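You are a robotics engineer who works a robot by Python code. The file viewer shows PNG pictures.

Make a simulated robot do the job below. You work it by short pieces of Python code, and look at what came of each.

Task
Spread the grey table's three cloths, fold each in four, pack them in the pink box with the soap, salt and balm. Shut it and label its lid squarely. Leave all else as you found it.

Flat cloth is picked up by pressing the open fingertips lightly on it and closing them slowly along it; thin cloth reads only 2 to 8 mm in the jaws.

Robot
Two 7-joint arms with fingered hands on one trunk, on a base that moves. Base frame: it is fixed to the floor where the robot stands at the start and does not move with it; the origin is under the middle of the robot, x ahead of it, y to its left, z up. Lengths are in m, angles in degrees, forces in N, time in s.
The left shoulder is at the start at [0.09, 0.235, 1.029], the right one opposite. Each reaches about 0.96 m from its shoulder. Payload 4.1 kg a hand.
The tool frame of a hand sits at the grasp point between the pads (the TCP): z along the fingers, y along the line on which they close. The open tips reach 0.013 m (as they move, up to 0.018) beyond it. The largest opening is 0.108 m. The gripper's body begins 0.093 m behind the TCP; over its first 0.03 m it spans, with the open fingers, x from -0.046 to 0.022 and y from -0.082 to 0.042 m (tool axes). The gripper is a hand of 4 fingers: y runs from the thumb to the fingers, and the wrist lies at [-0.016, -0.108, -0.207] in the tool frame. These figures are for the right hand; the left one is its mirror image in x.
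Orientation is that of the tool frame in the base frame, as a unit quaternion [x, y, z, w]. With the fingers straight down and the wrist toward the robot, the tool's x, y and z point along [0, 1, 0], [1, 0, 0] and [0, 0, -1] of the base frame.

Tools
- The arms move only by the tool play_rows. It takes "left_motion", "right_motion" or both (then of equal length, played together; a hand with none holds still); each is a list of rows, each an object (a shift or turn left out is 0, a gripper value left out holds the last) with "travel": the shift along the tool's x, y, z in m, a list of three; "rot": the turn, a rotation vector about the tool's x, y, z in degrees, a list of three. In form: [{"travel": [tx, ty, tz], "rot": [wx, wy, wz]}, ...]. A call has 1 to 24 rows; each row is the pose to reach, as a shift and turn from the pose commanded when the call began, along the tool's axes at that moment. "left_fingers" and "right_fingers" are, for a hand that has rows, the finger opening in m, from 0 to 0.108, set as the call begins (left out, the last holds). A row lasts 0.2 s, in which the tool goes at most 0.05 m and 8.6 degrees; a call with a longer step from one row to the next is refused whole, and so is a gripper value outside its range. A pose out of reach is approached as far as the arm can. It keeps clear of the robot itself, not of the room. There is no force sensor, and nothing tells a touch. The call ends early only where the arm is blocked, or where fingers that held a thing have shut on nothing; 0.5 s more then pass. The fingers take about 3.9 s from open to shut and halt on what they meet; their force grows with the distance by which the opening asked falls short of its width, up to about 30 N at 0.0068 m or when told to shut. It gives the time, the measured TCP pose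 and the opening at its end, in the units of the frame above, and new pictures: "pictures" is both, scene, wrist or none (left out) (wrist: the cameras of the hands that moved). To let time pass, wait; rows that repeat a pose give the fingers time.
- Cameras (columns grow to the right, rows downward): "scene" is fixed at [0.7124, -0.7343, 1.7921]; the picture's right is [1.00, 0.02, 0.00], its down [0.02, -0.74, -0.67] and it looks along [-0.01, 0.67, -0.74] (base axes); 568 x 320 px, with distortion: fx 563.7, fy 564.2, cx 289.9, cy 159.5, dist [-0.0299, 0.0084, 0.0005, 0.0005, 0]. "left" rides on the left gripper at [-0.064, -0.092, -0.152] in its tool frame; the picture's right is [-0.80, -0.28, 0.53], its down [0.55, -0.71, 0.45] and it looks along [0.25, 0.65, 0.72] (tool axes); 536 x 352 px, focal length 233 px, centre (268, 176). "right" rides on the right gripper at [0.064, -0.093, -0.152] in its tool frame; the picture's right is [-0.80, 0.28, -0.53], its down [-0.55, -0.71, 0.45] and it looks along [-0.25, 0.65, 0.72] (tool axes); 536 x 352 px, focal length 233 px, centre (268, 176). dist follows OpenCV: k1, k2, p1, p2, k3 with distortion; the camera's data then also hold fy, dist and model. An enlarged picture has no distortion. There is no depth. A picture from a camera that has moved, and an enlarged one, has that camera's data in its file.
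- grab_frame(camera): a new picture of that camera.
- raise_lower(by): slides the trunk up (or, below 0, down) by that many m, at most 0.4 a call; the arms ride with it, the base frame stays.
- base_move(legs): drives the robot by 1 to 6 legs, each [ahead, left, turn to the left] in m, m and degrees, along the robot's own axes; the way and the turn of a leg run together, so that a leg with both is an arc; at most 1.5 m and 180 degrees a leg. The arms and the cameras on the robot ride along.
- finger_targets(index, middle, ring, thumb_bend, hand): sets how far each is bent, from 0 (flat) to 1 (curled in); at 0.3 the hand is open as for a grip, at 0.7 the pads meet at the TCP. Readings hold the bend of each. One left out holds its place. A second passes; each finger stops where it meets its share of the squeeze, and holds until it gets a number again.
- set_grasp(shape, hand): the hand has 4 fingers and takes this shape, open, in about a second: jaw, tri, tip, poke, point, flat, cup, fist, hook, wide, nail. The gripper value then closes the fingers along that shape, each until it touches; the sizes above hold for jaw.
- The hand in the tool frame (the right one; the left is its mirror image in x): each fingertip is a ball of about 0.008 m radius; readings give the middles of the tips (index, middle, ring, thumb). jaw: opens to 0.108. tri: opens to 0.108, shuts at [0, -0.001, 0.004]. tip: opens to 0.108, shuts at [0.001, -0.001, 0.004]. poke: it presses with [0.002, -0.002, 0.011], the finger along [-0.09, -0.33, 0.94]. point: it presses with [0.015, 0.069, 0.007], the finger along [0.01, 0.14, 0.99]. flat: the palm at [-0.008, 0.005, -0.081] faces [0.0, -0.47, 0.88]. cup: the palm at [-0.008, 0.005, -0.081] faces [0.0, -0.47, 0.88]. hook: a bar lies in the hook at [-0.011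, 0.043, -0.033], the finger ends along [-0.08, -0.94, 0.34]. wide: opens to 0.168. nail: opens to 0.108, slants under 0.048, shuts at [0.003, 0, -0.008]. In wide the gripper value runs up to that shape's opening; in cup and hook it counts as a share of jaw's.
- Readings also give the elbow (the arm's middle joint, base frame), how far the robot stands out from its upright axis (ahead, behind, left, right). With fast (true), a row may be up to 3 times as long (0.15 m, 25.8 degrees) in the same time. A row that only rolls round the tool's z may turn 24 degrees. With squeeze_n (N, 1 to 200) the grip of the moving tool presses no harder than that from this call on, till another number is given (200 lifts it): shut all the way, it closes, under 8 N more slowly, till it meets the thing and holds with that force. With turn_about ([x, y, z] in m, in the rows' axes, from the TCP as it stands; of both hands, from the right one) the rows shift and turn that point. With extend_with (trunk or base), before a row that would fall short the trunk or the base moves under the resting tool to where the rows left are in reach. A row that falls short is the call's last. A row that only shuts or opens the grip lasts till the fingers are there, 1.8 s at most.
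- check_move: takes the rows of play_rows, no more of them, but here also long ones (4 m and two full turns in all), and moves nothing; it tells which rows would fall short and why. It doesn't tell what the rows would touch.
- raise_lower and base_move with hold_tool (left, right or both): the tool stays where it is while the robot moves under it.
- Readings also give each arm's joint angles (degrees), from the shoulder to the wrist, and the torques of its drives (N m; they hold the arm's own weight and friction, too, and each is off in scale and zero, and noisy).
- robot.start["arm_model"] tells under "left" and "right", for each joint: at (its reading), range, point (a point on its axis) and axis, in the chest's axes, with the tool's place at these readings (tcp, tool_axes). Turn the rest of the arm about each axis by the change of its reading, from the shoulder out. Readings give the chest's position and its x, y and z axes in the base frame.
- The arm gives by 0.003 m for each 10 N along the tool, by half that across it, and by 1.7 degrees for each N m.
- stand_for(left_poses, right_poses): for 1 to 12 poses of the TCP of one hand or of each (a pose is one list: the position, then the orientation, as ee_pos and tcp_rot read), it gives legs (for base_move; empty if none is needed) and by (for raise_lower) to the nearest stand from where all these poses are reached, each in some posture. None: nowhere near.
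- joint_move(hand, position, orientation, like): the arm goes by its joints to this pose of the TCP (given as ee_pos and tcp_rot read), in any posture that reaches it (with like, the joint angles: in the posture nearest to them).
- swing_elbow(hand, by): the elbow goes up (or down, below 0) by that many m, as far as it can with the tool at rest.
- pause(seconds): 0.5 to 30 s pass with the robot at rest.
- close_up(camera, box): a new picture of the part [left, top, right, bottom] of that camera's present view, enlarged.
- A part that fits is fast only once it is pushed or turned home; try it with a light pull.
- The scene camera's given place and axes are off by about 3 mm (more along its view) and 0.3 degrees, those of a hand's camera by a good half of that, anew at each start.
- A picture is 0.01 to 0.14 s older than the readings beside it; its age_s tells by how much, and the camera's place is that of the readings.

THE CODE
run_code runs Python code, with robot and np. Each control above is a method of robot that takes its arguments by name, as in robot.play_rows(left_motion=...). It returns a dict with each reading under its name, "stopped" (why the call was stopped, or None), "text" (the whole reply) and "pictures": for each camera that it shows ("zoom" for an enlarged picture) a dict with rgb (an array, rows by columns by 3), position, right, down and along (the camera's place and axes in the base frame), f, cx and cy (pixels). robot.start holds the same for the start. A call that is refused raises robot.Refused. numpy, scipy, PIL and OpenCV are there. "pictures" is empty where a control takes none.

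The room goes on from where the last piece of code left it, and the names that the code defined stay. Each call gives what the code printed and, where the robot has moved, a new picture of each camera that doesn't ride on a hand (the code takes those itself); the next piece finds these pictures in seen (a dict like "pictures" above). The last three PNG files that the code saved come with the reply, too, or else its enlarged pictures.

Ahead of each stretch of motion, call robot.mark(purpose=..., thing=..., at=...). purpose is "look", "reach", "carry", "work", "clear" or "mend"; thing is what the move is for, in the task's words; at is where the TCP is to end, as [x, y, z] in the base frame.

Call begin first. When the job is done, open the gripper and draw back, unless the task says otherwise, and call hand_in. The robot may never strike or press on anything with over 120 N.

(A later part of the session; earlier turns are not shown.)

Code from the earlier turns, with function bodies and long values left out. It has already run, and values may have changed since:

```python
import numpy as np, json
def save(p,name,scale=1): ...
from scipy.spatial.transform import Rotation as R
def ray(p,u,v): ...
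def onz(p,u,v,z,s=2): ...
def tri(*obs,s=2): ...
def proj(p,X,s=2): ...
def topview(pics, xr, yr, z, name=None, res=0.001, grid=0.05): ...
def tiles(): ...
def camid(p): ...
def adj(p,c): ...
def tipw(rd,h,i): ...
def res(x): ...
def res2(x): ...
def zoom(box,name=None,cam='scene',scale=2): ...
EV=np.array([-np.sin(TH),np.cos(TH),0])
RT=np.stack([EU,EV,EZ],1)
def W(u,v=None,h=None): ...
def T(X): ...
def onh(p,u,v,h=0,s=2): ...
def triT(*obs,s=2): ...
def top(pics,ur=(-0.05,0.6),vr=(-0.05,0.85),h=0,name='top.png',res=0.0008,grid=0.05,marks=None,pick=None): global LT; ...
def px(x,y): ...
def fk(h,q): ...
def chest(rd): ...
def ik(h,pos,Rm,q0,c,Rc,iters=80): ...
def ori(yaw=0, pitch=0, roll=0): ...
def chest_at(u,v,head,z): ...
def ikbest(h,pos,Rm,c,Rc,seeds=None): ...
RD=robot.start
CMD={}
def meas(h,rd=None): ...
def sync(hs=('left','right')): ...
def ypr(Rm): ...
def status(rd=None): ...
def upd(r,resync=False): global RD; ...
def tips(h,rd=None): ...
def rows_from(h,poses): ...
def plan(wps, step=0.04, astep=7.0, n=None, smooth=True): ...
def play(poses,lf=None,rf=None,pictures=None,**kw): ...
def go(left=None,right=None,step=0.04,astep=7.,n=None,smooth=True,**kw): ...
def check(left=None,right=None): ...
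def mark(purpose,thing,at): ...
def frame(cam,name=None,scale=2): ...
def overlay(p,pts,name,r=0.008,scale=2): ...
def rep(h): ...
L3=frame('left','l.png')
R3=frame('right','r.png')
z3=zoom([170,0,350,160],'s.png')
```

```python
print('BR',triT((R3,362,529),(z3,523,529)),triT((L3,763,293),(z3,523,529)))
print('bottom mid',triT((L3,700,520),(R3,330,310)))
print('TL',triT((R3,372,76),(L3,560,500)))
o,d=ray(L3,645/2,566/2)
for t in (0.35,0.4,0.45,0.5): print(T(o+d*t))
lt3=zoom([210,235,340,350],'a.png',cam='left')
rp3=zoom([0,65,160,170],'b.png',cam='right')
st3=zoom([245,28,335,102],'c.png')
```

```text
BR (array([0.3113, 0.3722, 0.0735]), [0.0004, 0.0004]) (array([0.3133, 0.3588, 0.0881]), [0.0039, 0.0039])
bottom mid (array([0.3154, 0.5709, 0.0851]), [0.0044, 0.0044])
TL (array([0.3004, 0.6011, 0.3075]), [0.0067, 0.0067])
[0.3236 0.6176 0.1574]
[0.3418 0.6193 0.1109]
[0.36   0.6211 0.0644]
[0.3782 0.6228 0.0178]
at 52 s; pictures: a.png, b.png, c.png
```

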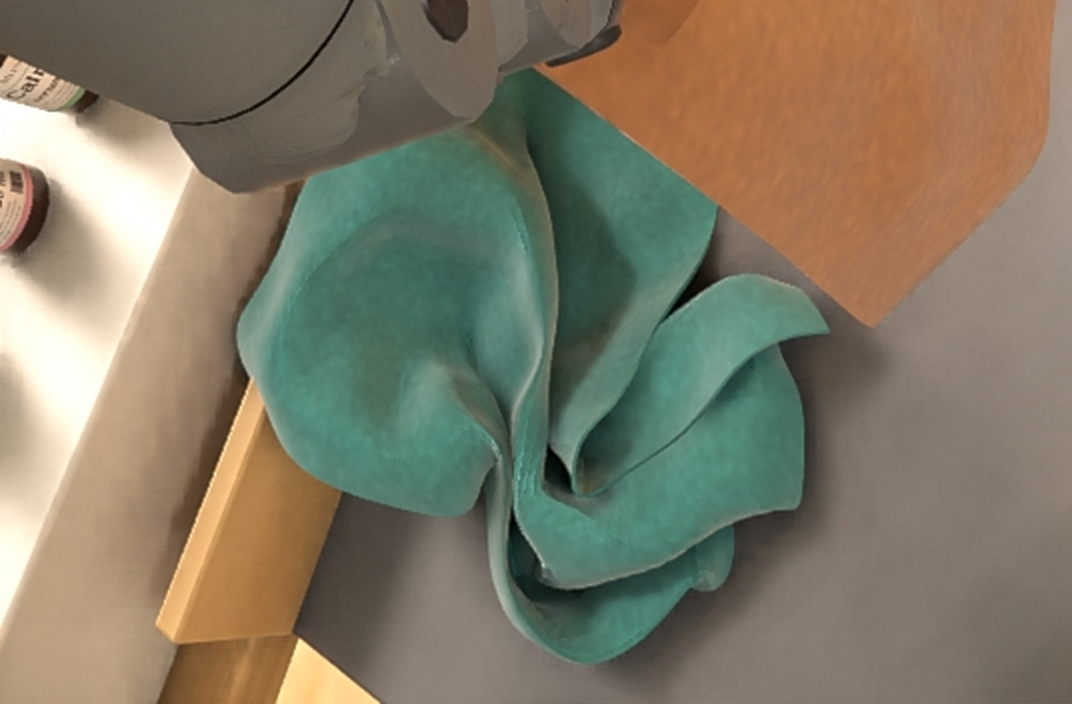

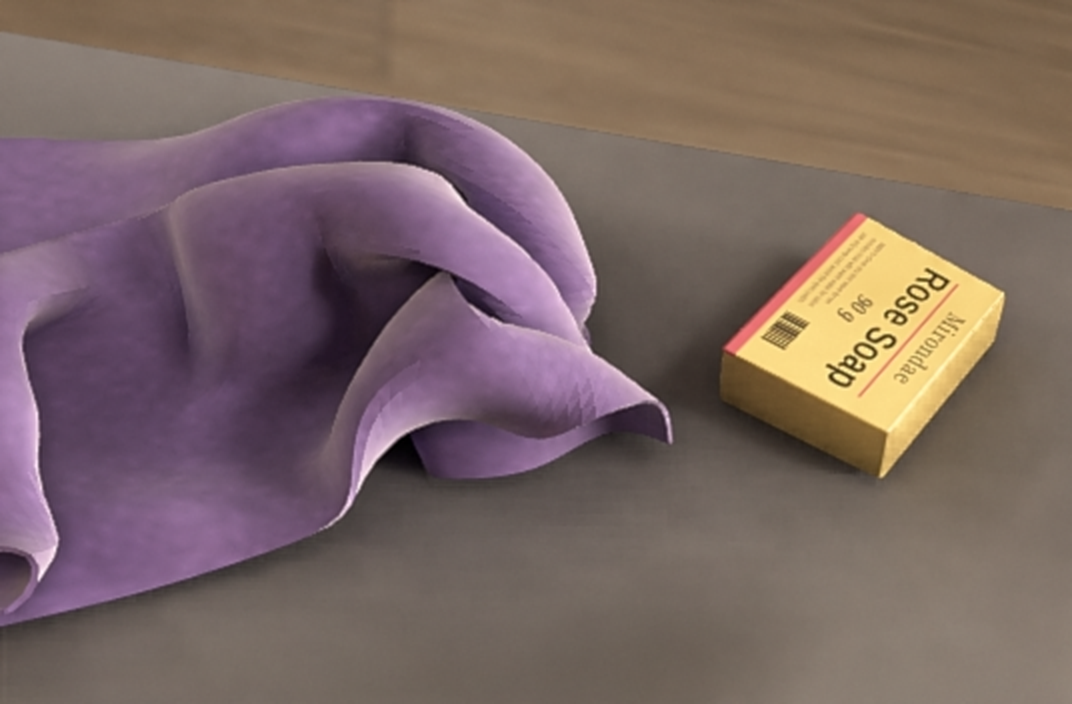

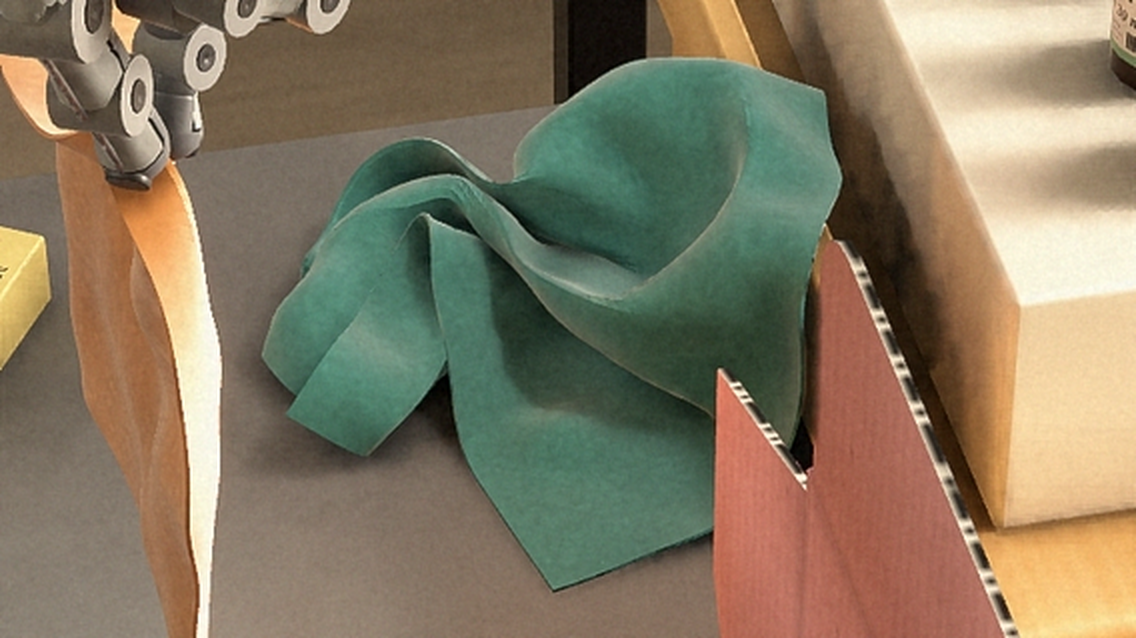

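```python
Lw=[((0.28,0.52,0.375),(-45,0,0)),((0.22,0.36,0.375),(-45,0,0)),((0.205,0.26,0.34),(-45,0,0)),((0.235,0.258,0.275),(-45,0,0))]
Rw=[((p[0],p[1]-0.225,p[2]),(48,0,0)) for p,o in Lw]
check(Lw,Rw)
mark('carry','orange cloth',Rw[-1][0])
go(Lw,Rw,step=[0.03,0.035,0.03,0.02])
status(); rep('right'); rep('left')
L3=frame('left','l.png'); R3=frame('right','r.png'); z3=zoom([100,100,330,320],'s.png')
```

```text
every row is in reach
left fingertips at the last pose, as now bent (base frame): [[0.542, 0.047, 1.072], [0.542, 0.061, 1.14], [0.549, 0.077, 1.146], [0.531, 0.056, 1.073]]
right fingertips at the last pose, as now bent (base frame): [[0.599, -0.156, 1.07], [0.602, -0.172, 1.139], [0.616, -0.183, 1.145], [0.591, -0.168, 1.074]]
t 55.8 stopped None
  left T [0.2342 0.2585 0.2766] ypr [-45.    0.1  -0.1] err [-0.0008  0.0005  0.0016] w 0.0 tip q [69.2, 37.2, -60.0, 115.9, 55.4, -73.7, 44.6]
  right T [0.2368 0.0341 0.2743] ypr [48.2 -0.1  0.1] err [ 0.0018  0.0011 -0.0007] w 0.0021 tip q [56.3, 76.3, -51.6, 120.3, 83.9, -54.8, 9.3]
right t 55.8 w 0.0021 TCP [0.2368 0.0341 0.2743] err [ 0.0018  0.0011 -0.0007] ypr [48.2 -0.1  0.1] 
   tool tips [0.0014, 0.0113, 0.0046] [0.0023, -0.0037, 0.0005] tab [0.2432 0.0434 0.2697] [0.2326 0.0329 0.2738]
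left t 55.8 w 0.0 TCP [0.2342 0.2585 0.2766] err [-0.0008  0.0005  0.0016] ypr [-45.    0.1  -0.1] 
   tool tips [-0.0028, 0.0054, 0.0046] [-0.0011, -0.0101, 0.0039] tab [0.2361 0.2527 0.272 ] [0.2263 0.2649 0.2727]
at 57 s; pictures: scene, l.png, r.png, s.png
```

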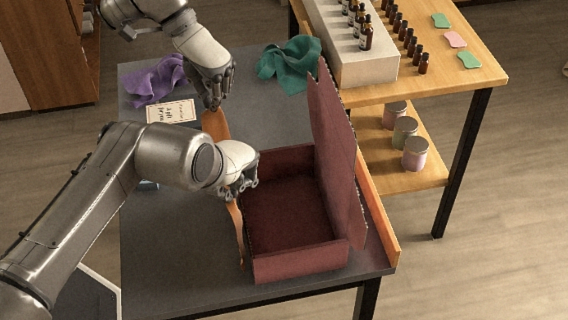

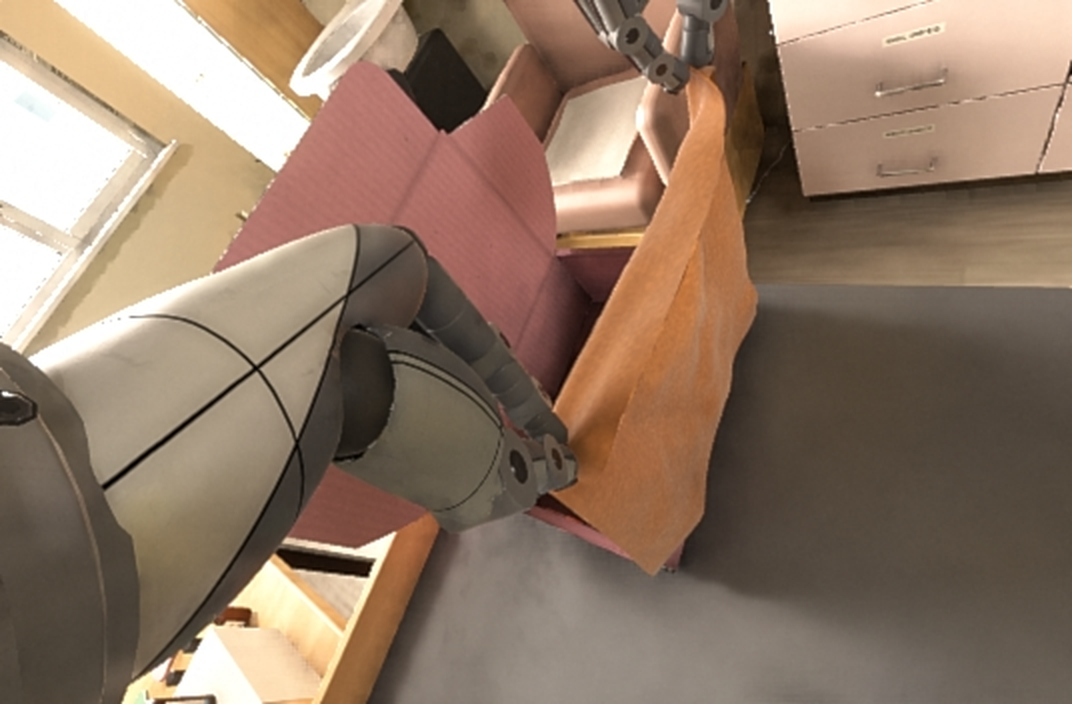

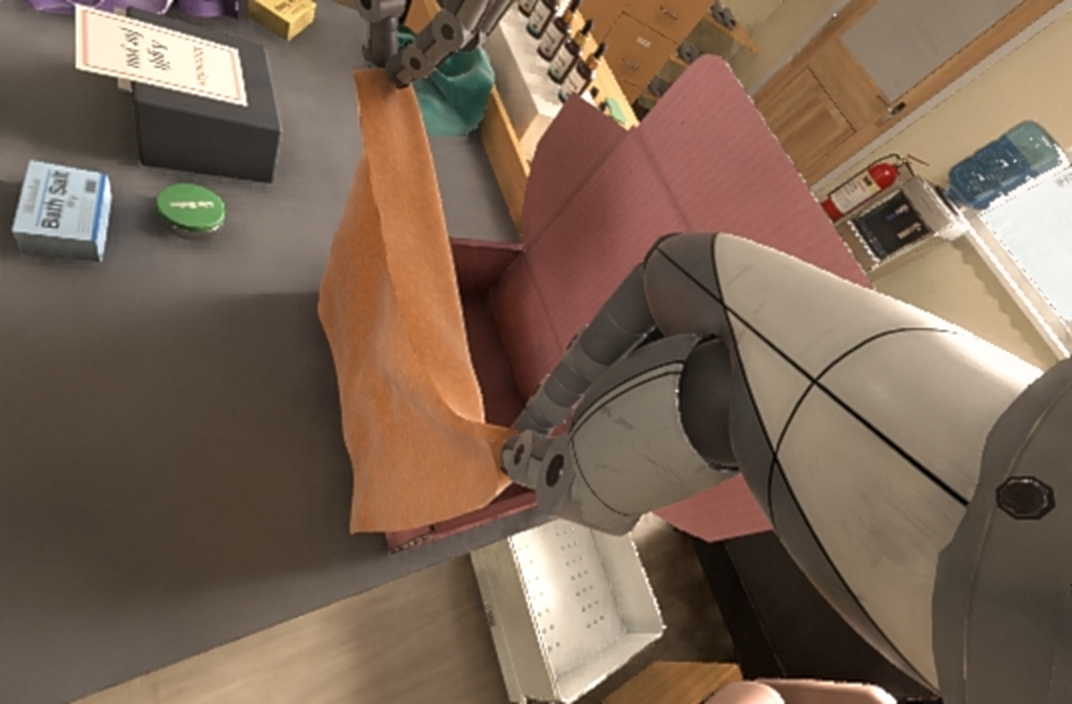

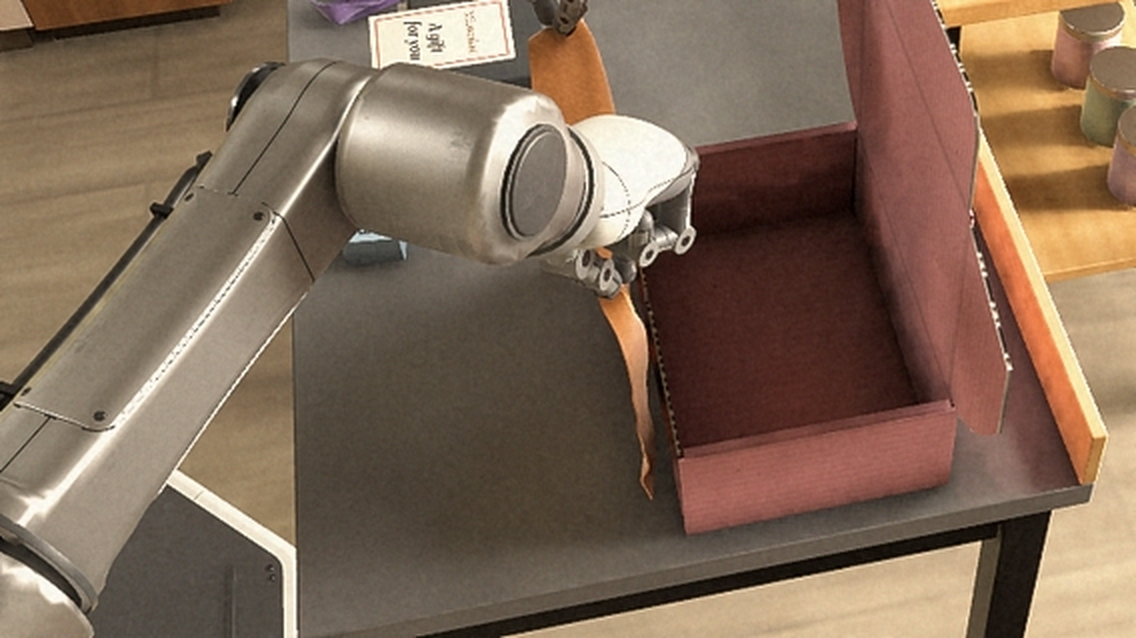

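```python
print('BR',triT((R3,351,531),(z3,651,498)))
prof=[(0.252,0.260),(0.235,0.243),(0.19,0.207),(0.12,0.142),(0.06,0.075),(0.03,0.035)]
Lw=[((u,0.260,h),(-45,0,0)) for u,h in prof]
Rw=[((u,0.034,h),(48,0,0)) for u,h in prof]
check(Lw,Rw)
mark('work','orange cloth',Rw[-1][0])
go(Lw,Rw,step=[0.012,0.012,0.02,0.022,0.022,0.016])
status()
L3=frame('left','l.png'); R3=frame('right','r.png'); z3=zoom([100,140,330,320],'s.png')
```

```text
BR (array([0.2383, 0.0486, 0.0081]), [0.0051, 0.0051])
every row is in reach
left fingertips at the last pose, as now bent (base frame): [[0.343, 0.0, 0.832], [0.342, 0.015, 0.9], [0.35, 0.031, 0.906], [0.332, 0.009, 0.833]]
right fingertips at the last pose, as now bent (base frame): [[0.399, -0.204, 0.83], [0.402, -0.22, 0.899], [0.416, -0.231, 0.905], [0.392, -0.216, 0.834]]
t 61.1 stopped None
  left T [0.0292 0.2599 0.0362] ypr [-45.    0.1   0.1] err [-0.0008 -0.0001  0.0012] w 0.0 tip q [37.9, 32.1, -83.3, 128.3, 8.9, -73.7, 57.9]
  right T [0.0305 0.0341 0.0355] ypr [48.2 -0.   0.1] err [0.0005 0.0001 0.0005] w 0.0021 tip q [11.4, 75.2, -57.2, 135.6, 27.7, -37.4, 28.0]
at 61 s; pictures: scene, l.png, r.png, s.png
```

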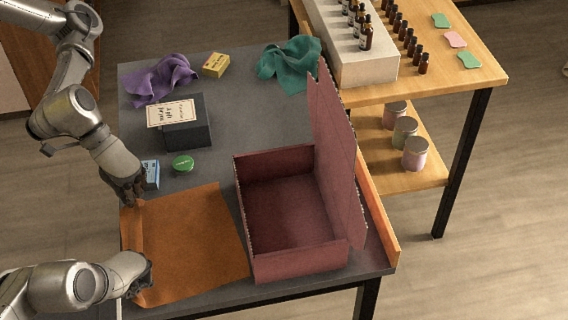

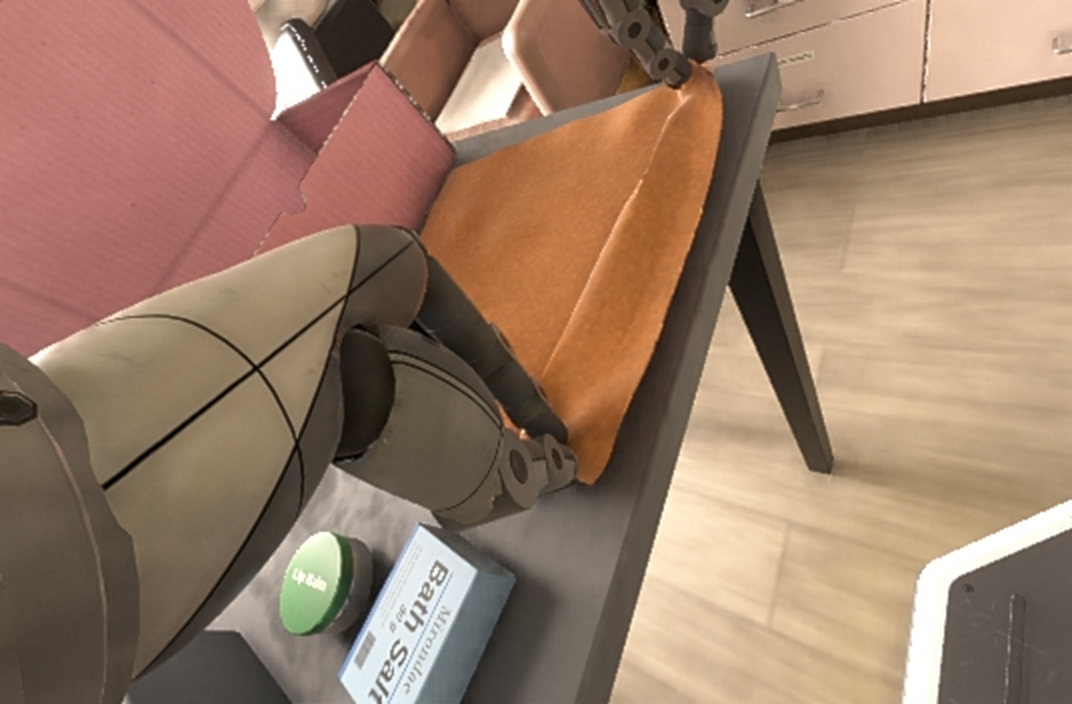

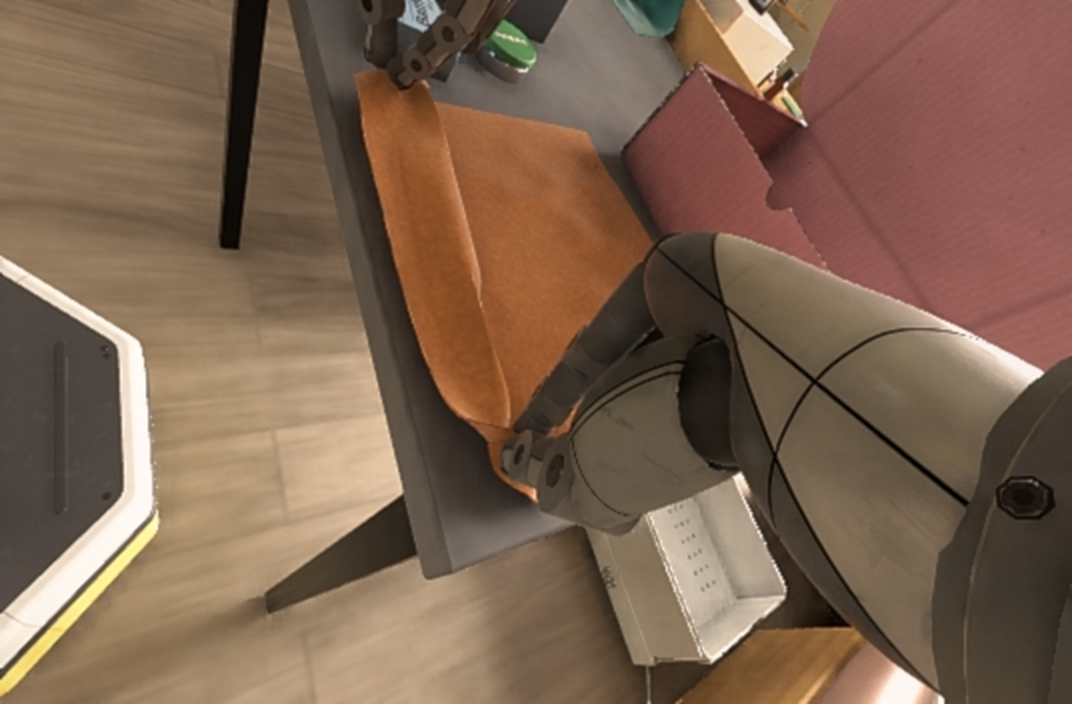

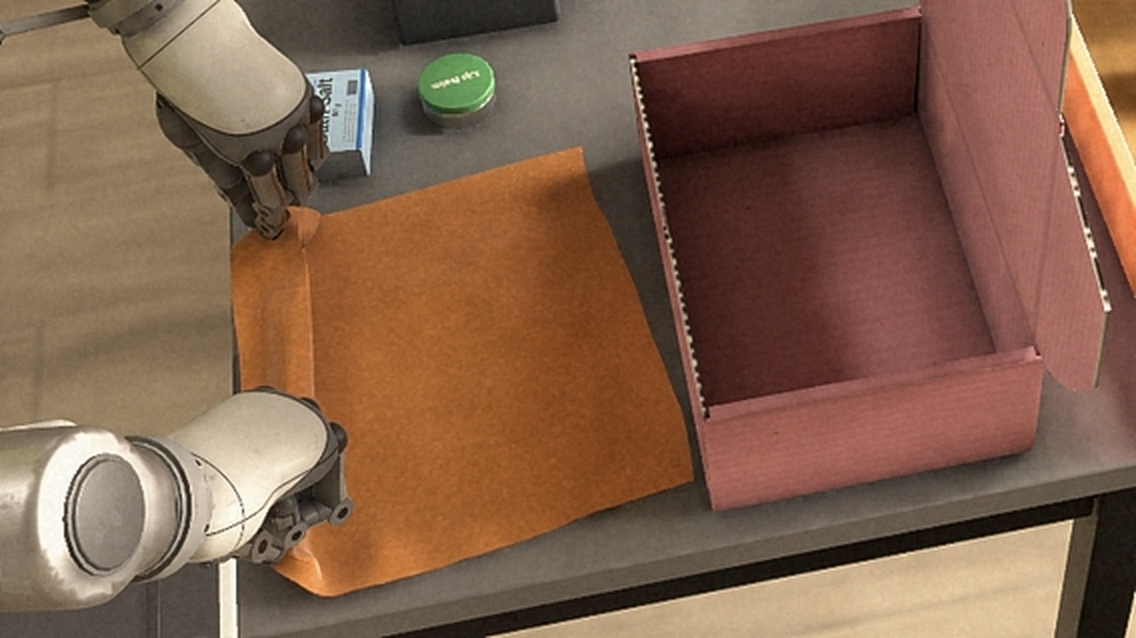

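```python
print('far L',onh(z3,582,147,0.002),'far R',onh(z3,693,480,0.002),triT((z3,582,147),(R3,586,131)))
def topA(name='top.png',extra=(),h=0.002,marks=None):
    ps=[zoom(b) for b in ([100,165,190,235],[180,165,270,235],[100,215,190,285],[180,215,270,285],[100,255,190,320],[180,255,270,320])]
    top(ps+list(extra),(-0.05,0.30),(-0.04,0.34),h=h,name=name,res=0.0004,grid=0.02,marks=marks); return ps
_=topA()
```

```text
far L [0.2251 0.3022 0.002 ] far R [0.2548 0.0437 0.002 ] (array([ 0.2253,  0.3033, -0.0001]), [0.0005, 0.0005])
at 61 s; pictures: top.png
```

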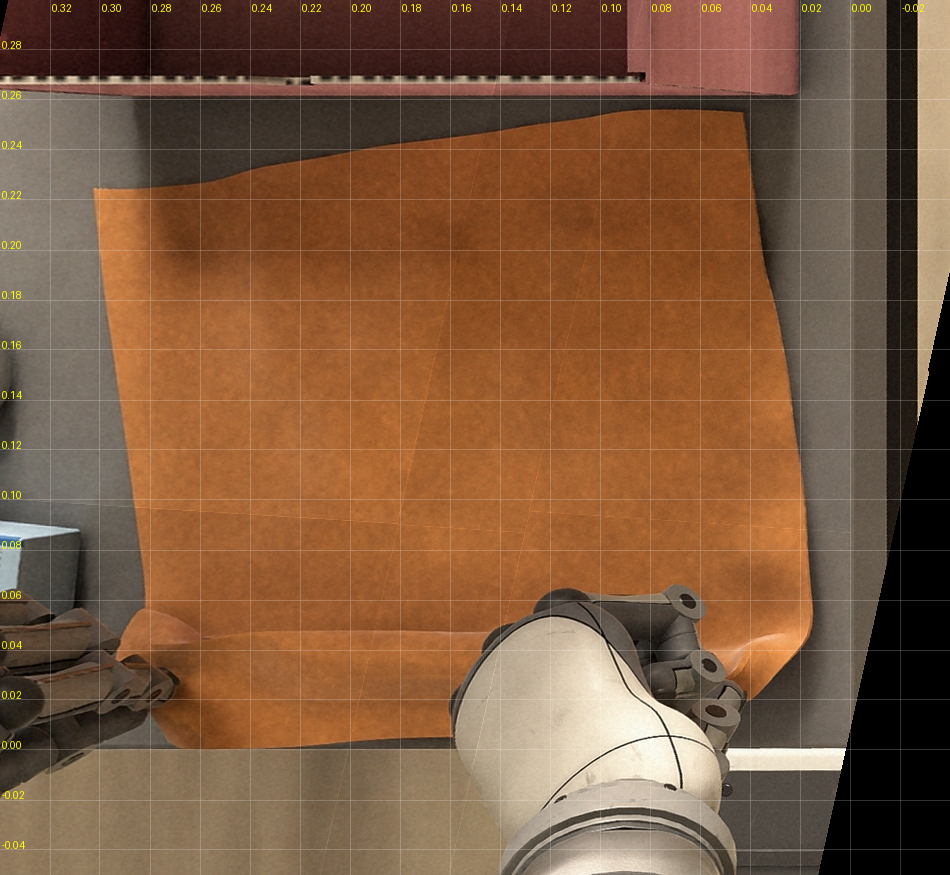

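```python
up_R=[(0.12,0.135),(0.22,0.24),(0.252,0.280)]
up_L=[(0.125,0.13),(0.225,0.232),(0.252,0.262)]
mark('mend','orange cloth',(0.252,0.03,0.28))
go([((u,0.256,h),(-47,0,0)) for u,h in up_L],[((u,0.03,h),(46,0,0)) for u,h in up_R],step=[0.035,0.03,0.015])
L3=frame('left','l.png'); R3=frame('right','r.png'); z3=zoom([150,140,330,300],'s.png')
```

```text
at 65 s; pictures: scene, l.png, r.png, s.png
```

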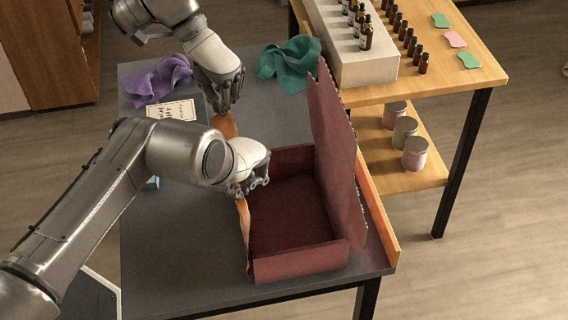

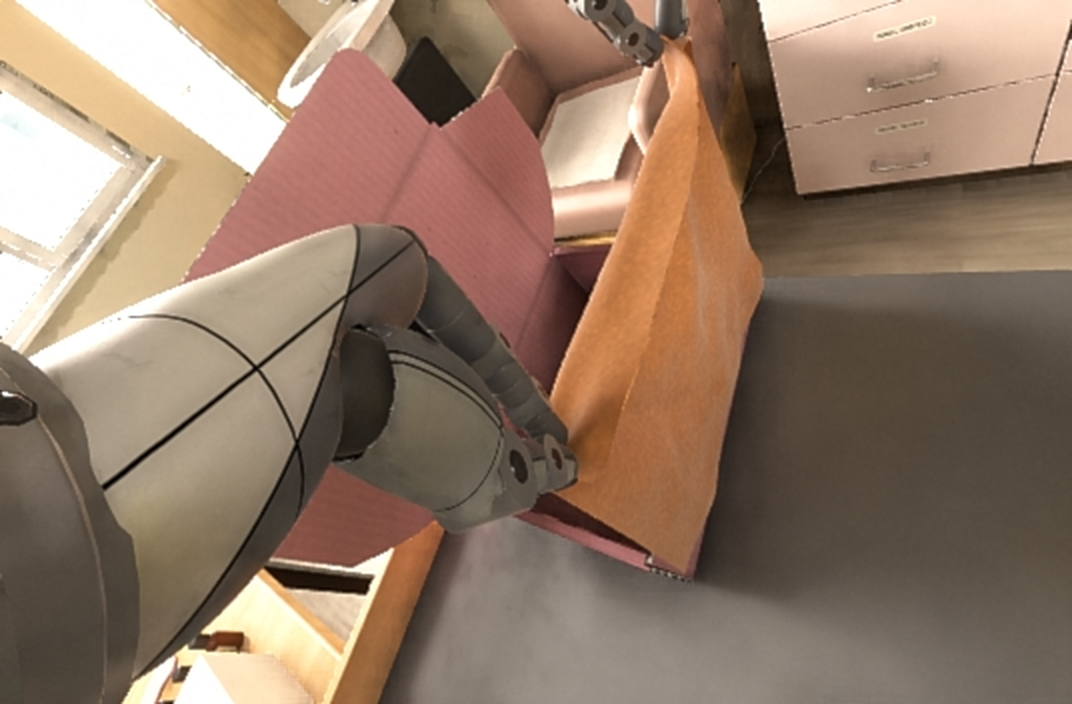

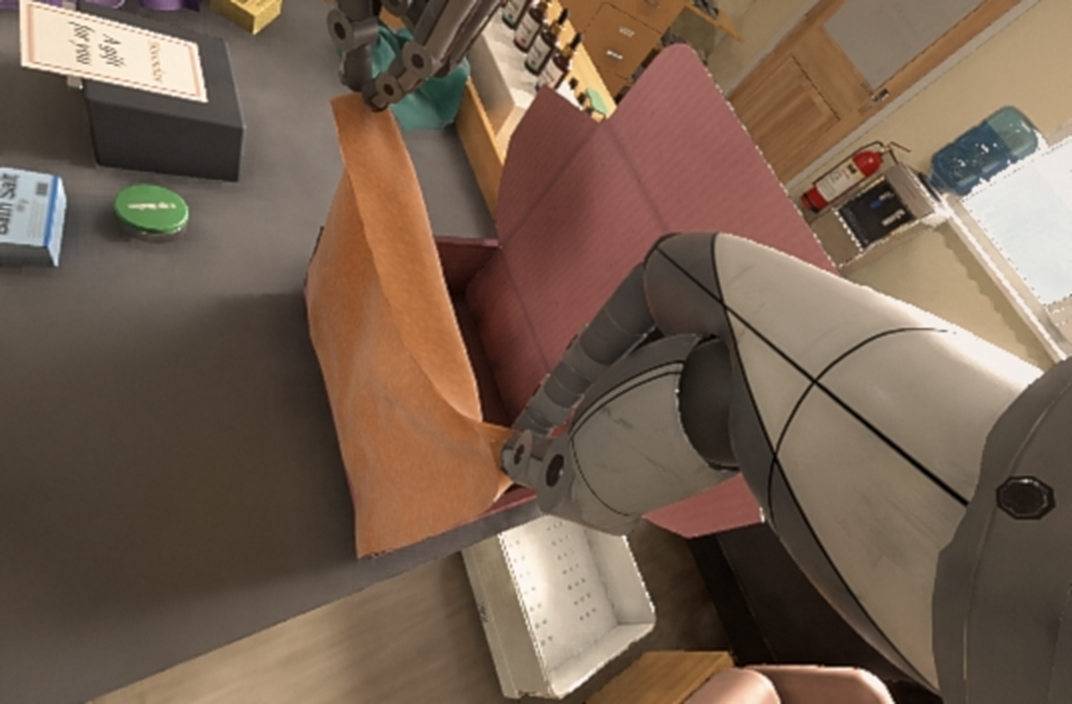

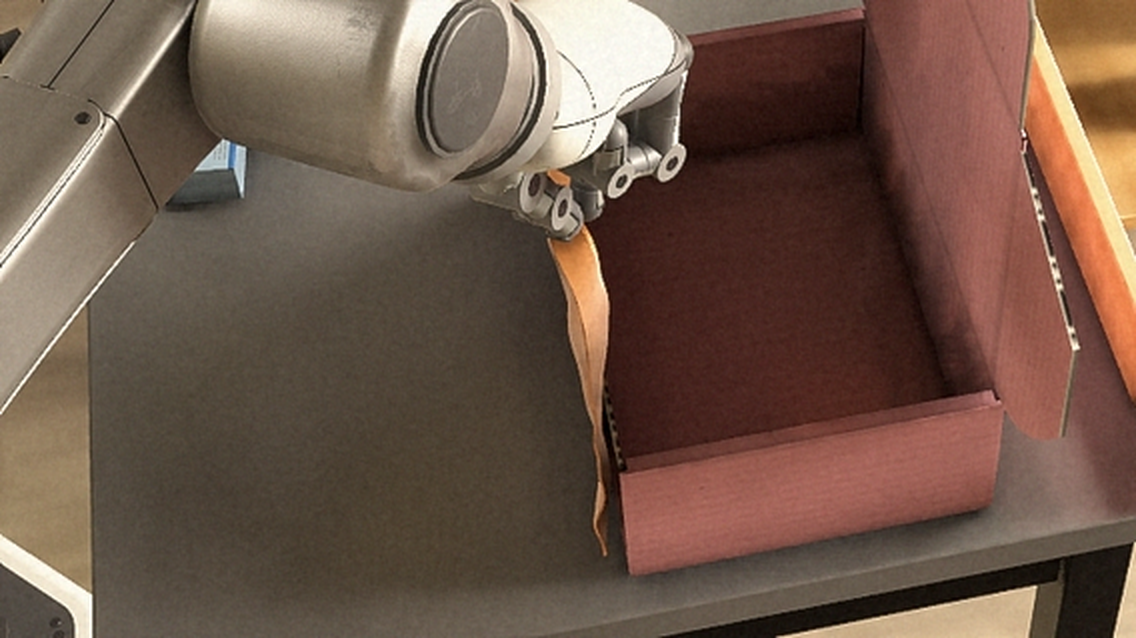

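```python
pR=[(0.256,0.260),(0.238,0.243),(0.19,0.205),(0.12,0.139),(0.055,0.070),(0.022,0.030),(0.012,0.0165)]
pL=[(0.258,0.242),(0.242,0.226),(0.195,0.188),(0.128,0.126),(0.068,0.064),(0.038,0.028),(0.030,0.0165)]
mark('work','orange cloth',(0.012,0.03,0.0165))
go([((u,0.258,h),(-47,0,0)) for u,h in pL],[((u,0.03,h),(46,0,0)) for u,h in pR],step=[0.012,0.012,0.02,0.022,0.022,0.016,0.01])
status()
_=topA(); L3=frame('left','l.png'); R3=frame('right','r.png')
```

```text
t 70.5 stopped None
  left T [0.0291 0.2582 0.0174] ypr [-46.8  -0.2   0.1] err [-0.0009  0.0002  0.0009] w 0.0 tip q [37.4, 32.1, -84.4, 125.5, 8.5, -70.1, 56.5]
  right T [0.0133 0.0301 0.017 ] ypr [46.3 -0.1  0.4] err [0.0013 0.0001 0.0005] w 0.0021 tip q [7.0, 74.2, -57.1, 134.5, 22.2, -36.1, 30.7]
at 70 s; pictures: scene, top.png, l.png, r.png
```

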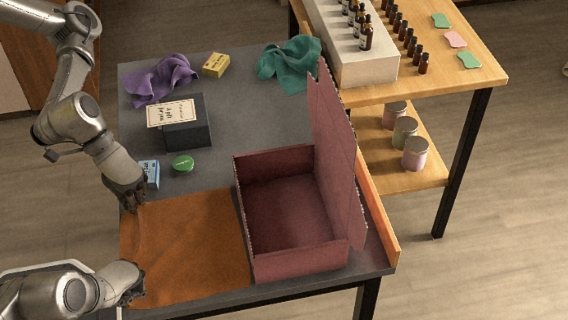

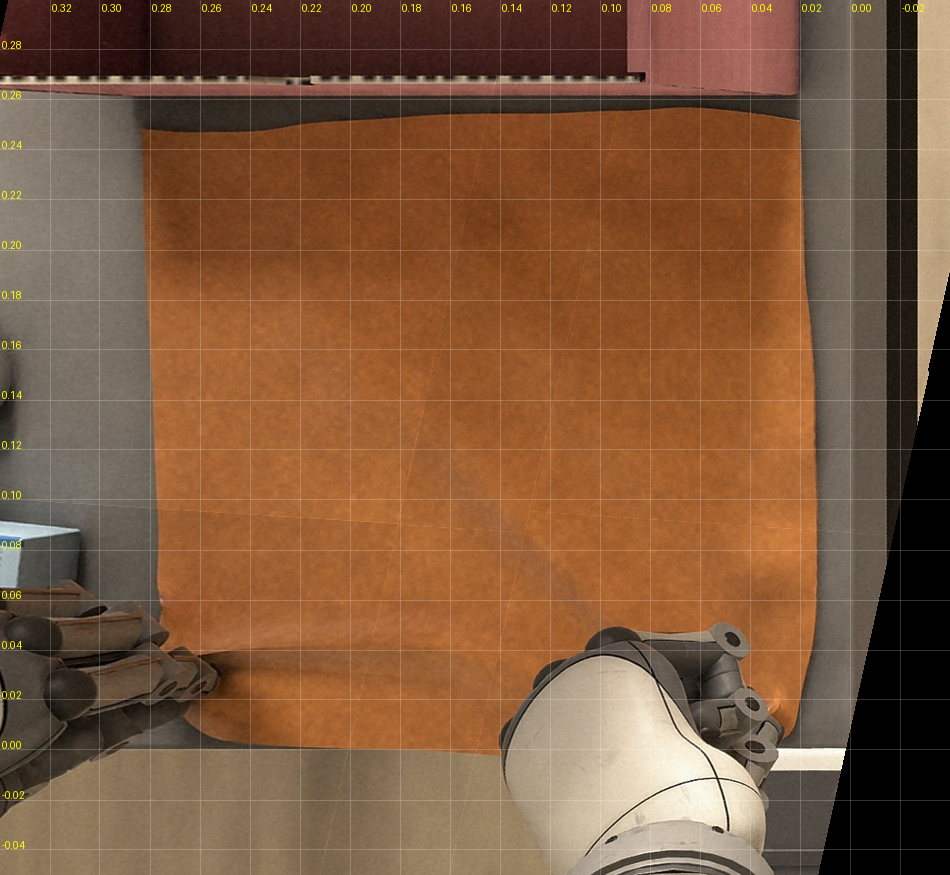

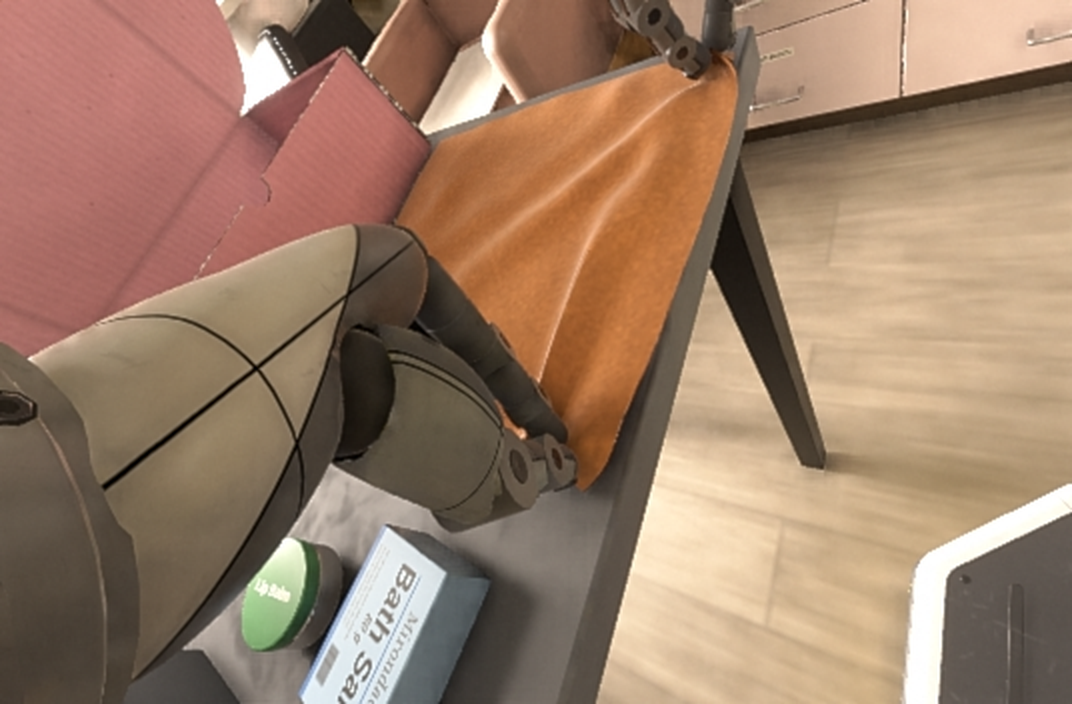

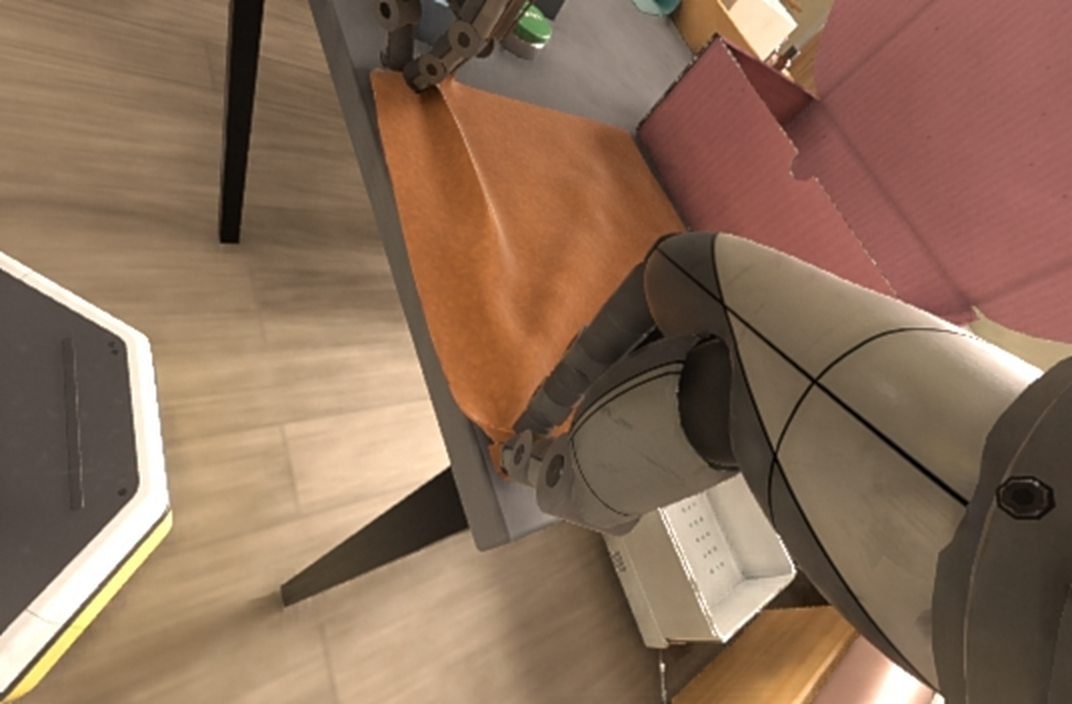

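```python
go([((0.022,0.261,0.0165),(-47,0,0))],[((0.011,0.030,0.0165),(46,0,0))],n=1)
mark('clear','orange cloth',(0.015,0.035,0.06))
go([((0.022,0.261,0.019),(-47,0,0))],[((0.011,0.030,0.019),(46,0,0))],n=3,lf=0.042,rf=0.042)
go([((0.022,0.255,0.06),(-47,0,0))],[((0.018,0.037,0.06),(46,0,0))],n=3)
status()
L3=frame('left','l.png'); R3=frame('right','r.png'); _=topA()
```

```text
t 74.5 stopped None
  left T [0.0209 0.2557 0.0613] ypr [-46.8  -0.2   0.1] err [-0.0011  0.0007  0.0013] w 0.0421 tip q [39.6, 31.7, -82.5, 131.9, 11.5, -77.1, 57.1]
  right T [0.0188 0.0368 0.0594] ypr [46.3 -0.1  0.4] err [ 0.0008 -0.0002 -0.0006] w 0.0437 tip q [10.3, 77.5, -55.8, 139.9, 26.0, -39.6, 32.5]
at 75 s; pictures: scene, l.png, r.png, top.png
```

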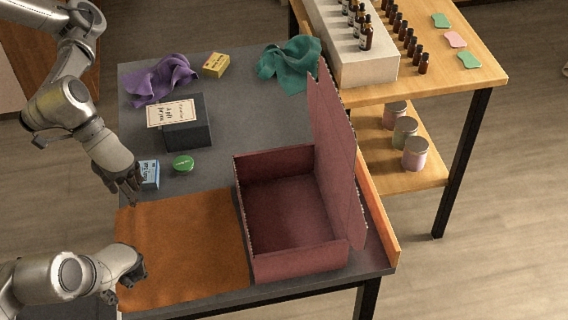

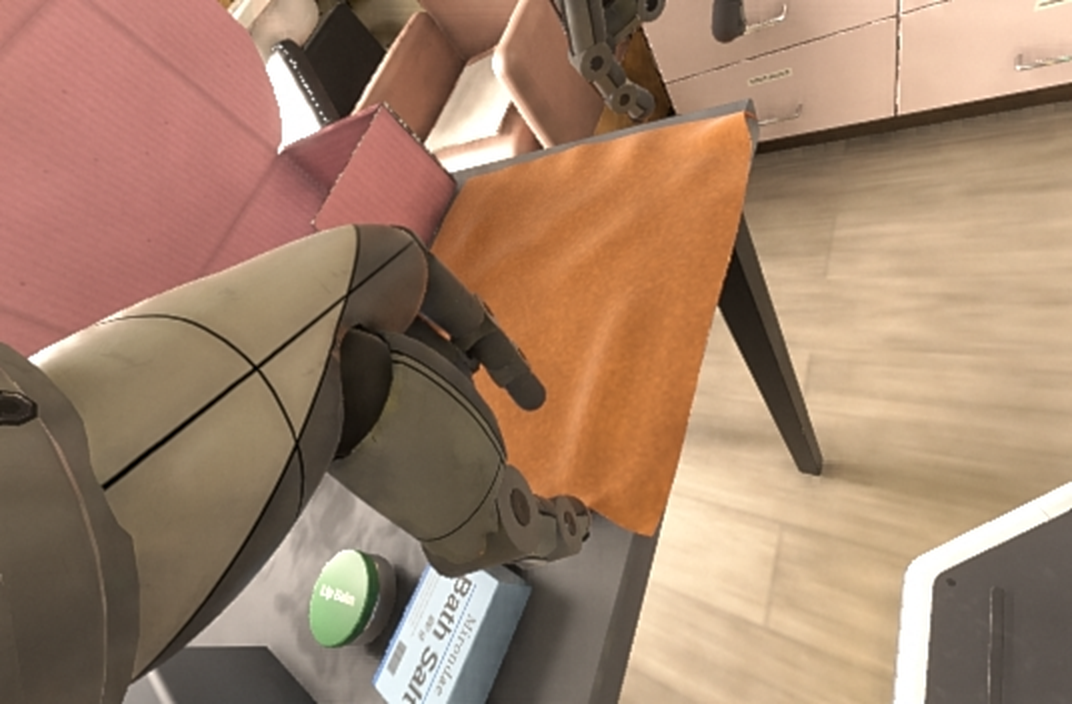

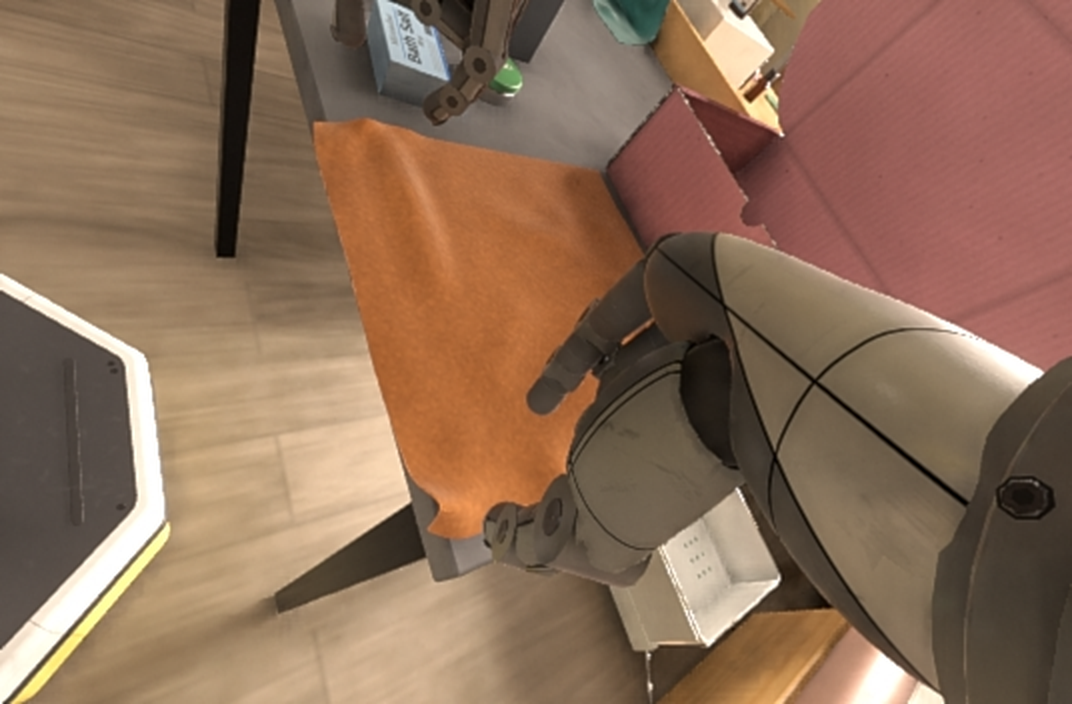

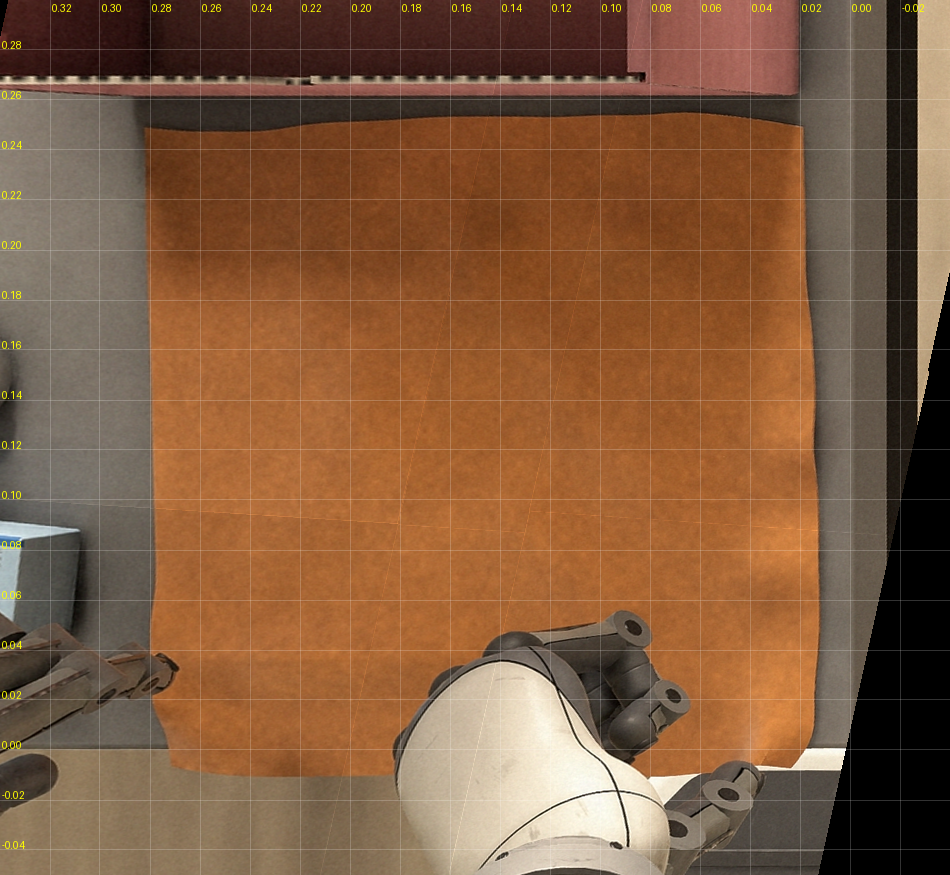

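```python
sync()
print(RD['left_fingertips'],RD['right_fingertips'])
c,Rc=chest(RD)
def trace(h,wps,c_=None):
    q=np.array(RD[h+'_joint angles']); cc,Rcc=c_ or chest(RD)
    for p,o in wps:
        q,e,m,P=ik(h,W(np.array(p,float)),o if np.shape(o)==(3,3) else ori(*o),q,cc,Rcc,iters=40); print('  ',h,np.array(p),'err %.3f marg %d'%(e,m),q.round(0),'elbow',T(P[3]).round(2))
def tilt(yaw,back):
    # hand at this yaw, then turned about the table's v axis so the fingers point back toward the robot by 'back' degrees
    return R.from_rotvec(EV*np.radians(back)).as_matrix()@ori(yaw,0,0)
print(RT.T@tilt(55,30)[:,2])
for h,v,y in(('left',0.2436,-55),('right',0.0474,55)):
    trace(h,[((0.02,v,0.0125),ori(y)),((-0.045,v,0.04),tilt(y,10)),((-0.03,v,0.09),tilt(y,20)),((0.04,v,0.12),tilt(y,30)),((0.11,v,0.08),tilt(y,40)),((0.15,v,0.025),tilt(y,45))])
```

```text
[[-0.0001, 0.0289, 0.0038], [0.009, -0.0037, -0.0514], [0.0278, -0.0076, -0.0601], [0.0016, -0.0282, 0.003]] [[0.0008, 0.029, 0.0044], [-0.0099, -0.0037, -0.0502], [-0.0267, -0.008, -0.0608], [-0.0019, -0.0297, 0.0032]]
[-0.5   -0.    -0.866]
   left [0.02   0.2436 0.0125] err 0.000 marg 20 [ 36.  31. -82. 124.  12. -66.  46.] elbow [-0.07  0.68  0.2 ]
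   left [-0.045   0.2436  0.04  ] err 0.000 marg 11 [ 37.  31. -83. 133.  21. -73.  52.] elbow [-0.07  0.68  0.2 ]
   left [-0.03    0.2436  0.09  ] err 0.000 marg 9 [ 48.  34. -79. 134.  42. -70.  56.] elbow [-0.01  0.68  0.26]
   left [0.04   0.2436 0.12  ] err 0.000 marg 21 [ 59.  37. -74. 122.  70. -62.  47.] elbow [0.03 0.68 0.33]
   left [0.11   0.2436 0.08  ] err 0.000 marg 45 [ 60.  31. -71.  99.  89. -63.  26.] elbow [0.04 0.64 0.32]
   left [0.15   0.2436 0.025 ] err 0.000 marg 44 [ 57.  22. -67.  78.  95. -68.  12.] elbow [0.04 0.59 0.29]
   right [0.02   0.0474 0.0125] err 0.000 marg 11 [ 17.  74. -66. 133.  28. -33.  23.] elbow [-0.22 -0.3   0.35]
   right [-0.045   0.0474  0.04  ] err 0.000 marg 2 [ 21.  81. -73. 142.  35. -35.  27.] elbow [-0.22 -0.32  0.4 ]
   right [-0.03    0.0474  0.09  ] err 0.001 marg 1 [ 34.  84. -70. 143.  66. -42.  18.] elbow [-0.18 -0.31  0.43]
   right [0.04   0.0474 0.12  ] err 0.000 marg 15 [ 45.  77. -63. 128.  96. -55.   6.] elbow [-0.12 -0.29  0.43]
   right [0.11   0.0474 0.08  ] err 0.000 marg 40 [ 47.  62. -61. 104. 105. -69.  -4.] elbow [-0.06 -0.24  0.37]
   right [0.15   0.0474 0.025 ] err 0.000 marg 38 [ 48.  51. -60.  83. 106. -76. -12.] elbow [-0.03 -0.19  0.32]
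at 75 s; pictures: none, as the robot has not moved
```

```python
mark('reach','orange cloth',(0.0204,0.0474,0.0125))
upd(robot.raise_lower(by=0.06,hold_tool='both'),True)
go([((0.0204,0.2436,0.022),(-55,0.2,0)),((0.0204,0.2436,0.0122),(-55,0.2,0))],[((0.0204,0.0474,0.022),(55,0.5,0)),((0.0204,0.0474,0.0122),(55,0.5,0))],step=[0.015,0.005])
status(); rep('left'); rep('right')
z1=zoom([220,150,350,300],'l.png',cam='left'); z2=zoom([186,150,316,300],'r.png',cam='right')
```

```text
t 77.3 stopped None
  left T [0.0206 0.2427 0.0136] ypr [-55.2   0.5  -0.1] err [ 0.0002 -0.0009  0.0014] w 0.0421 tip q [35.4, 30.4, -88.1, 115.6, 6.7, -56.9, 50.3]
  right T [0.0205 0.0472 0.0137] ypr [54.7  0.5 -0.4] err [ 0.0001 -0.0002  0.0015] w 0.0442 tip q [11.7, 67.9, -65.0, 124.8, 23.9, -30.0, 20.3]
left t 77.3 w 0.0421 TCP [0.0206 0.2427 0.0136] err [ 0.0002 -0.0009  0.0014] ypr [-55.2   0.5  -0.1] 
   tool tips [-0.0001, 0.0289, 0.0038] [0.0016, -0.0282, 0.003] tab [0.037  0.2189 0.01  ] [0.0058 0.2668 0.0104]
right t 77.3 w 0.0442 TCP [0.0205 0.0472 0.0137] err [ 0.0001 -0.0002  0.0015] ypr [54.7  0.5 -0.4] 
   tool tips [0.0008, 0.029, 0.0044] [-0.0014, -0.0291, 0.0032] tab [0.0367 0.0713 0.0096] [0.0049 0.0226 0.0102]
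at 77 s; pictures: scene, l.png, r.png
```

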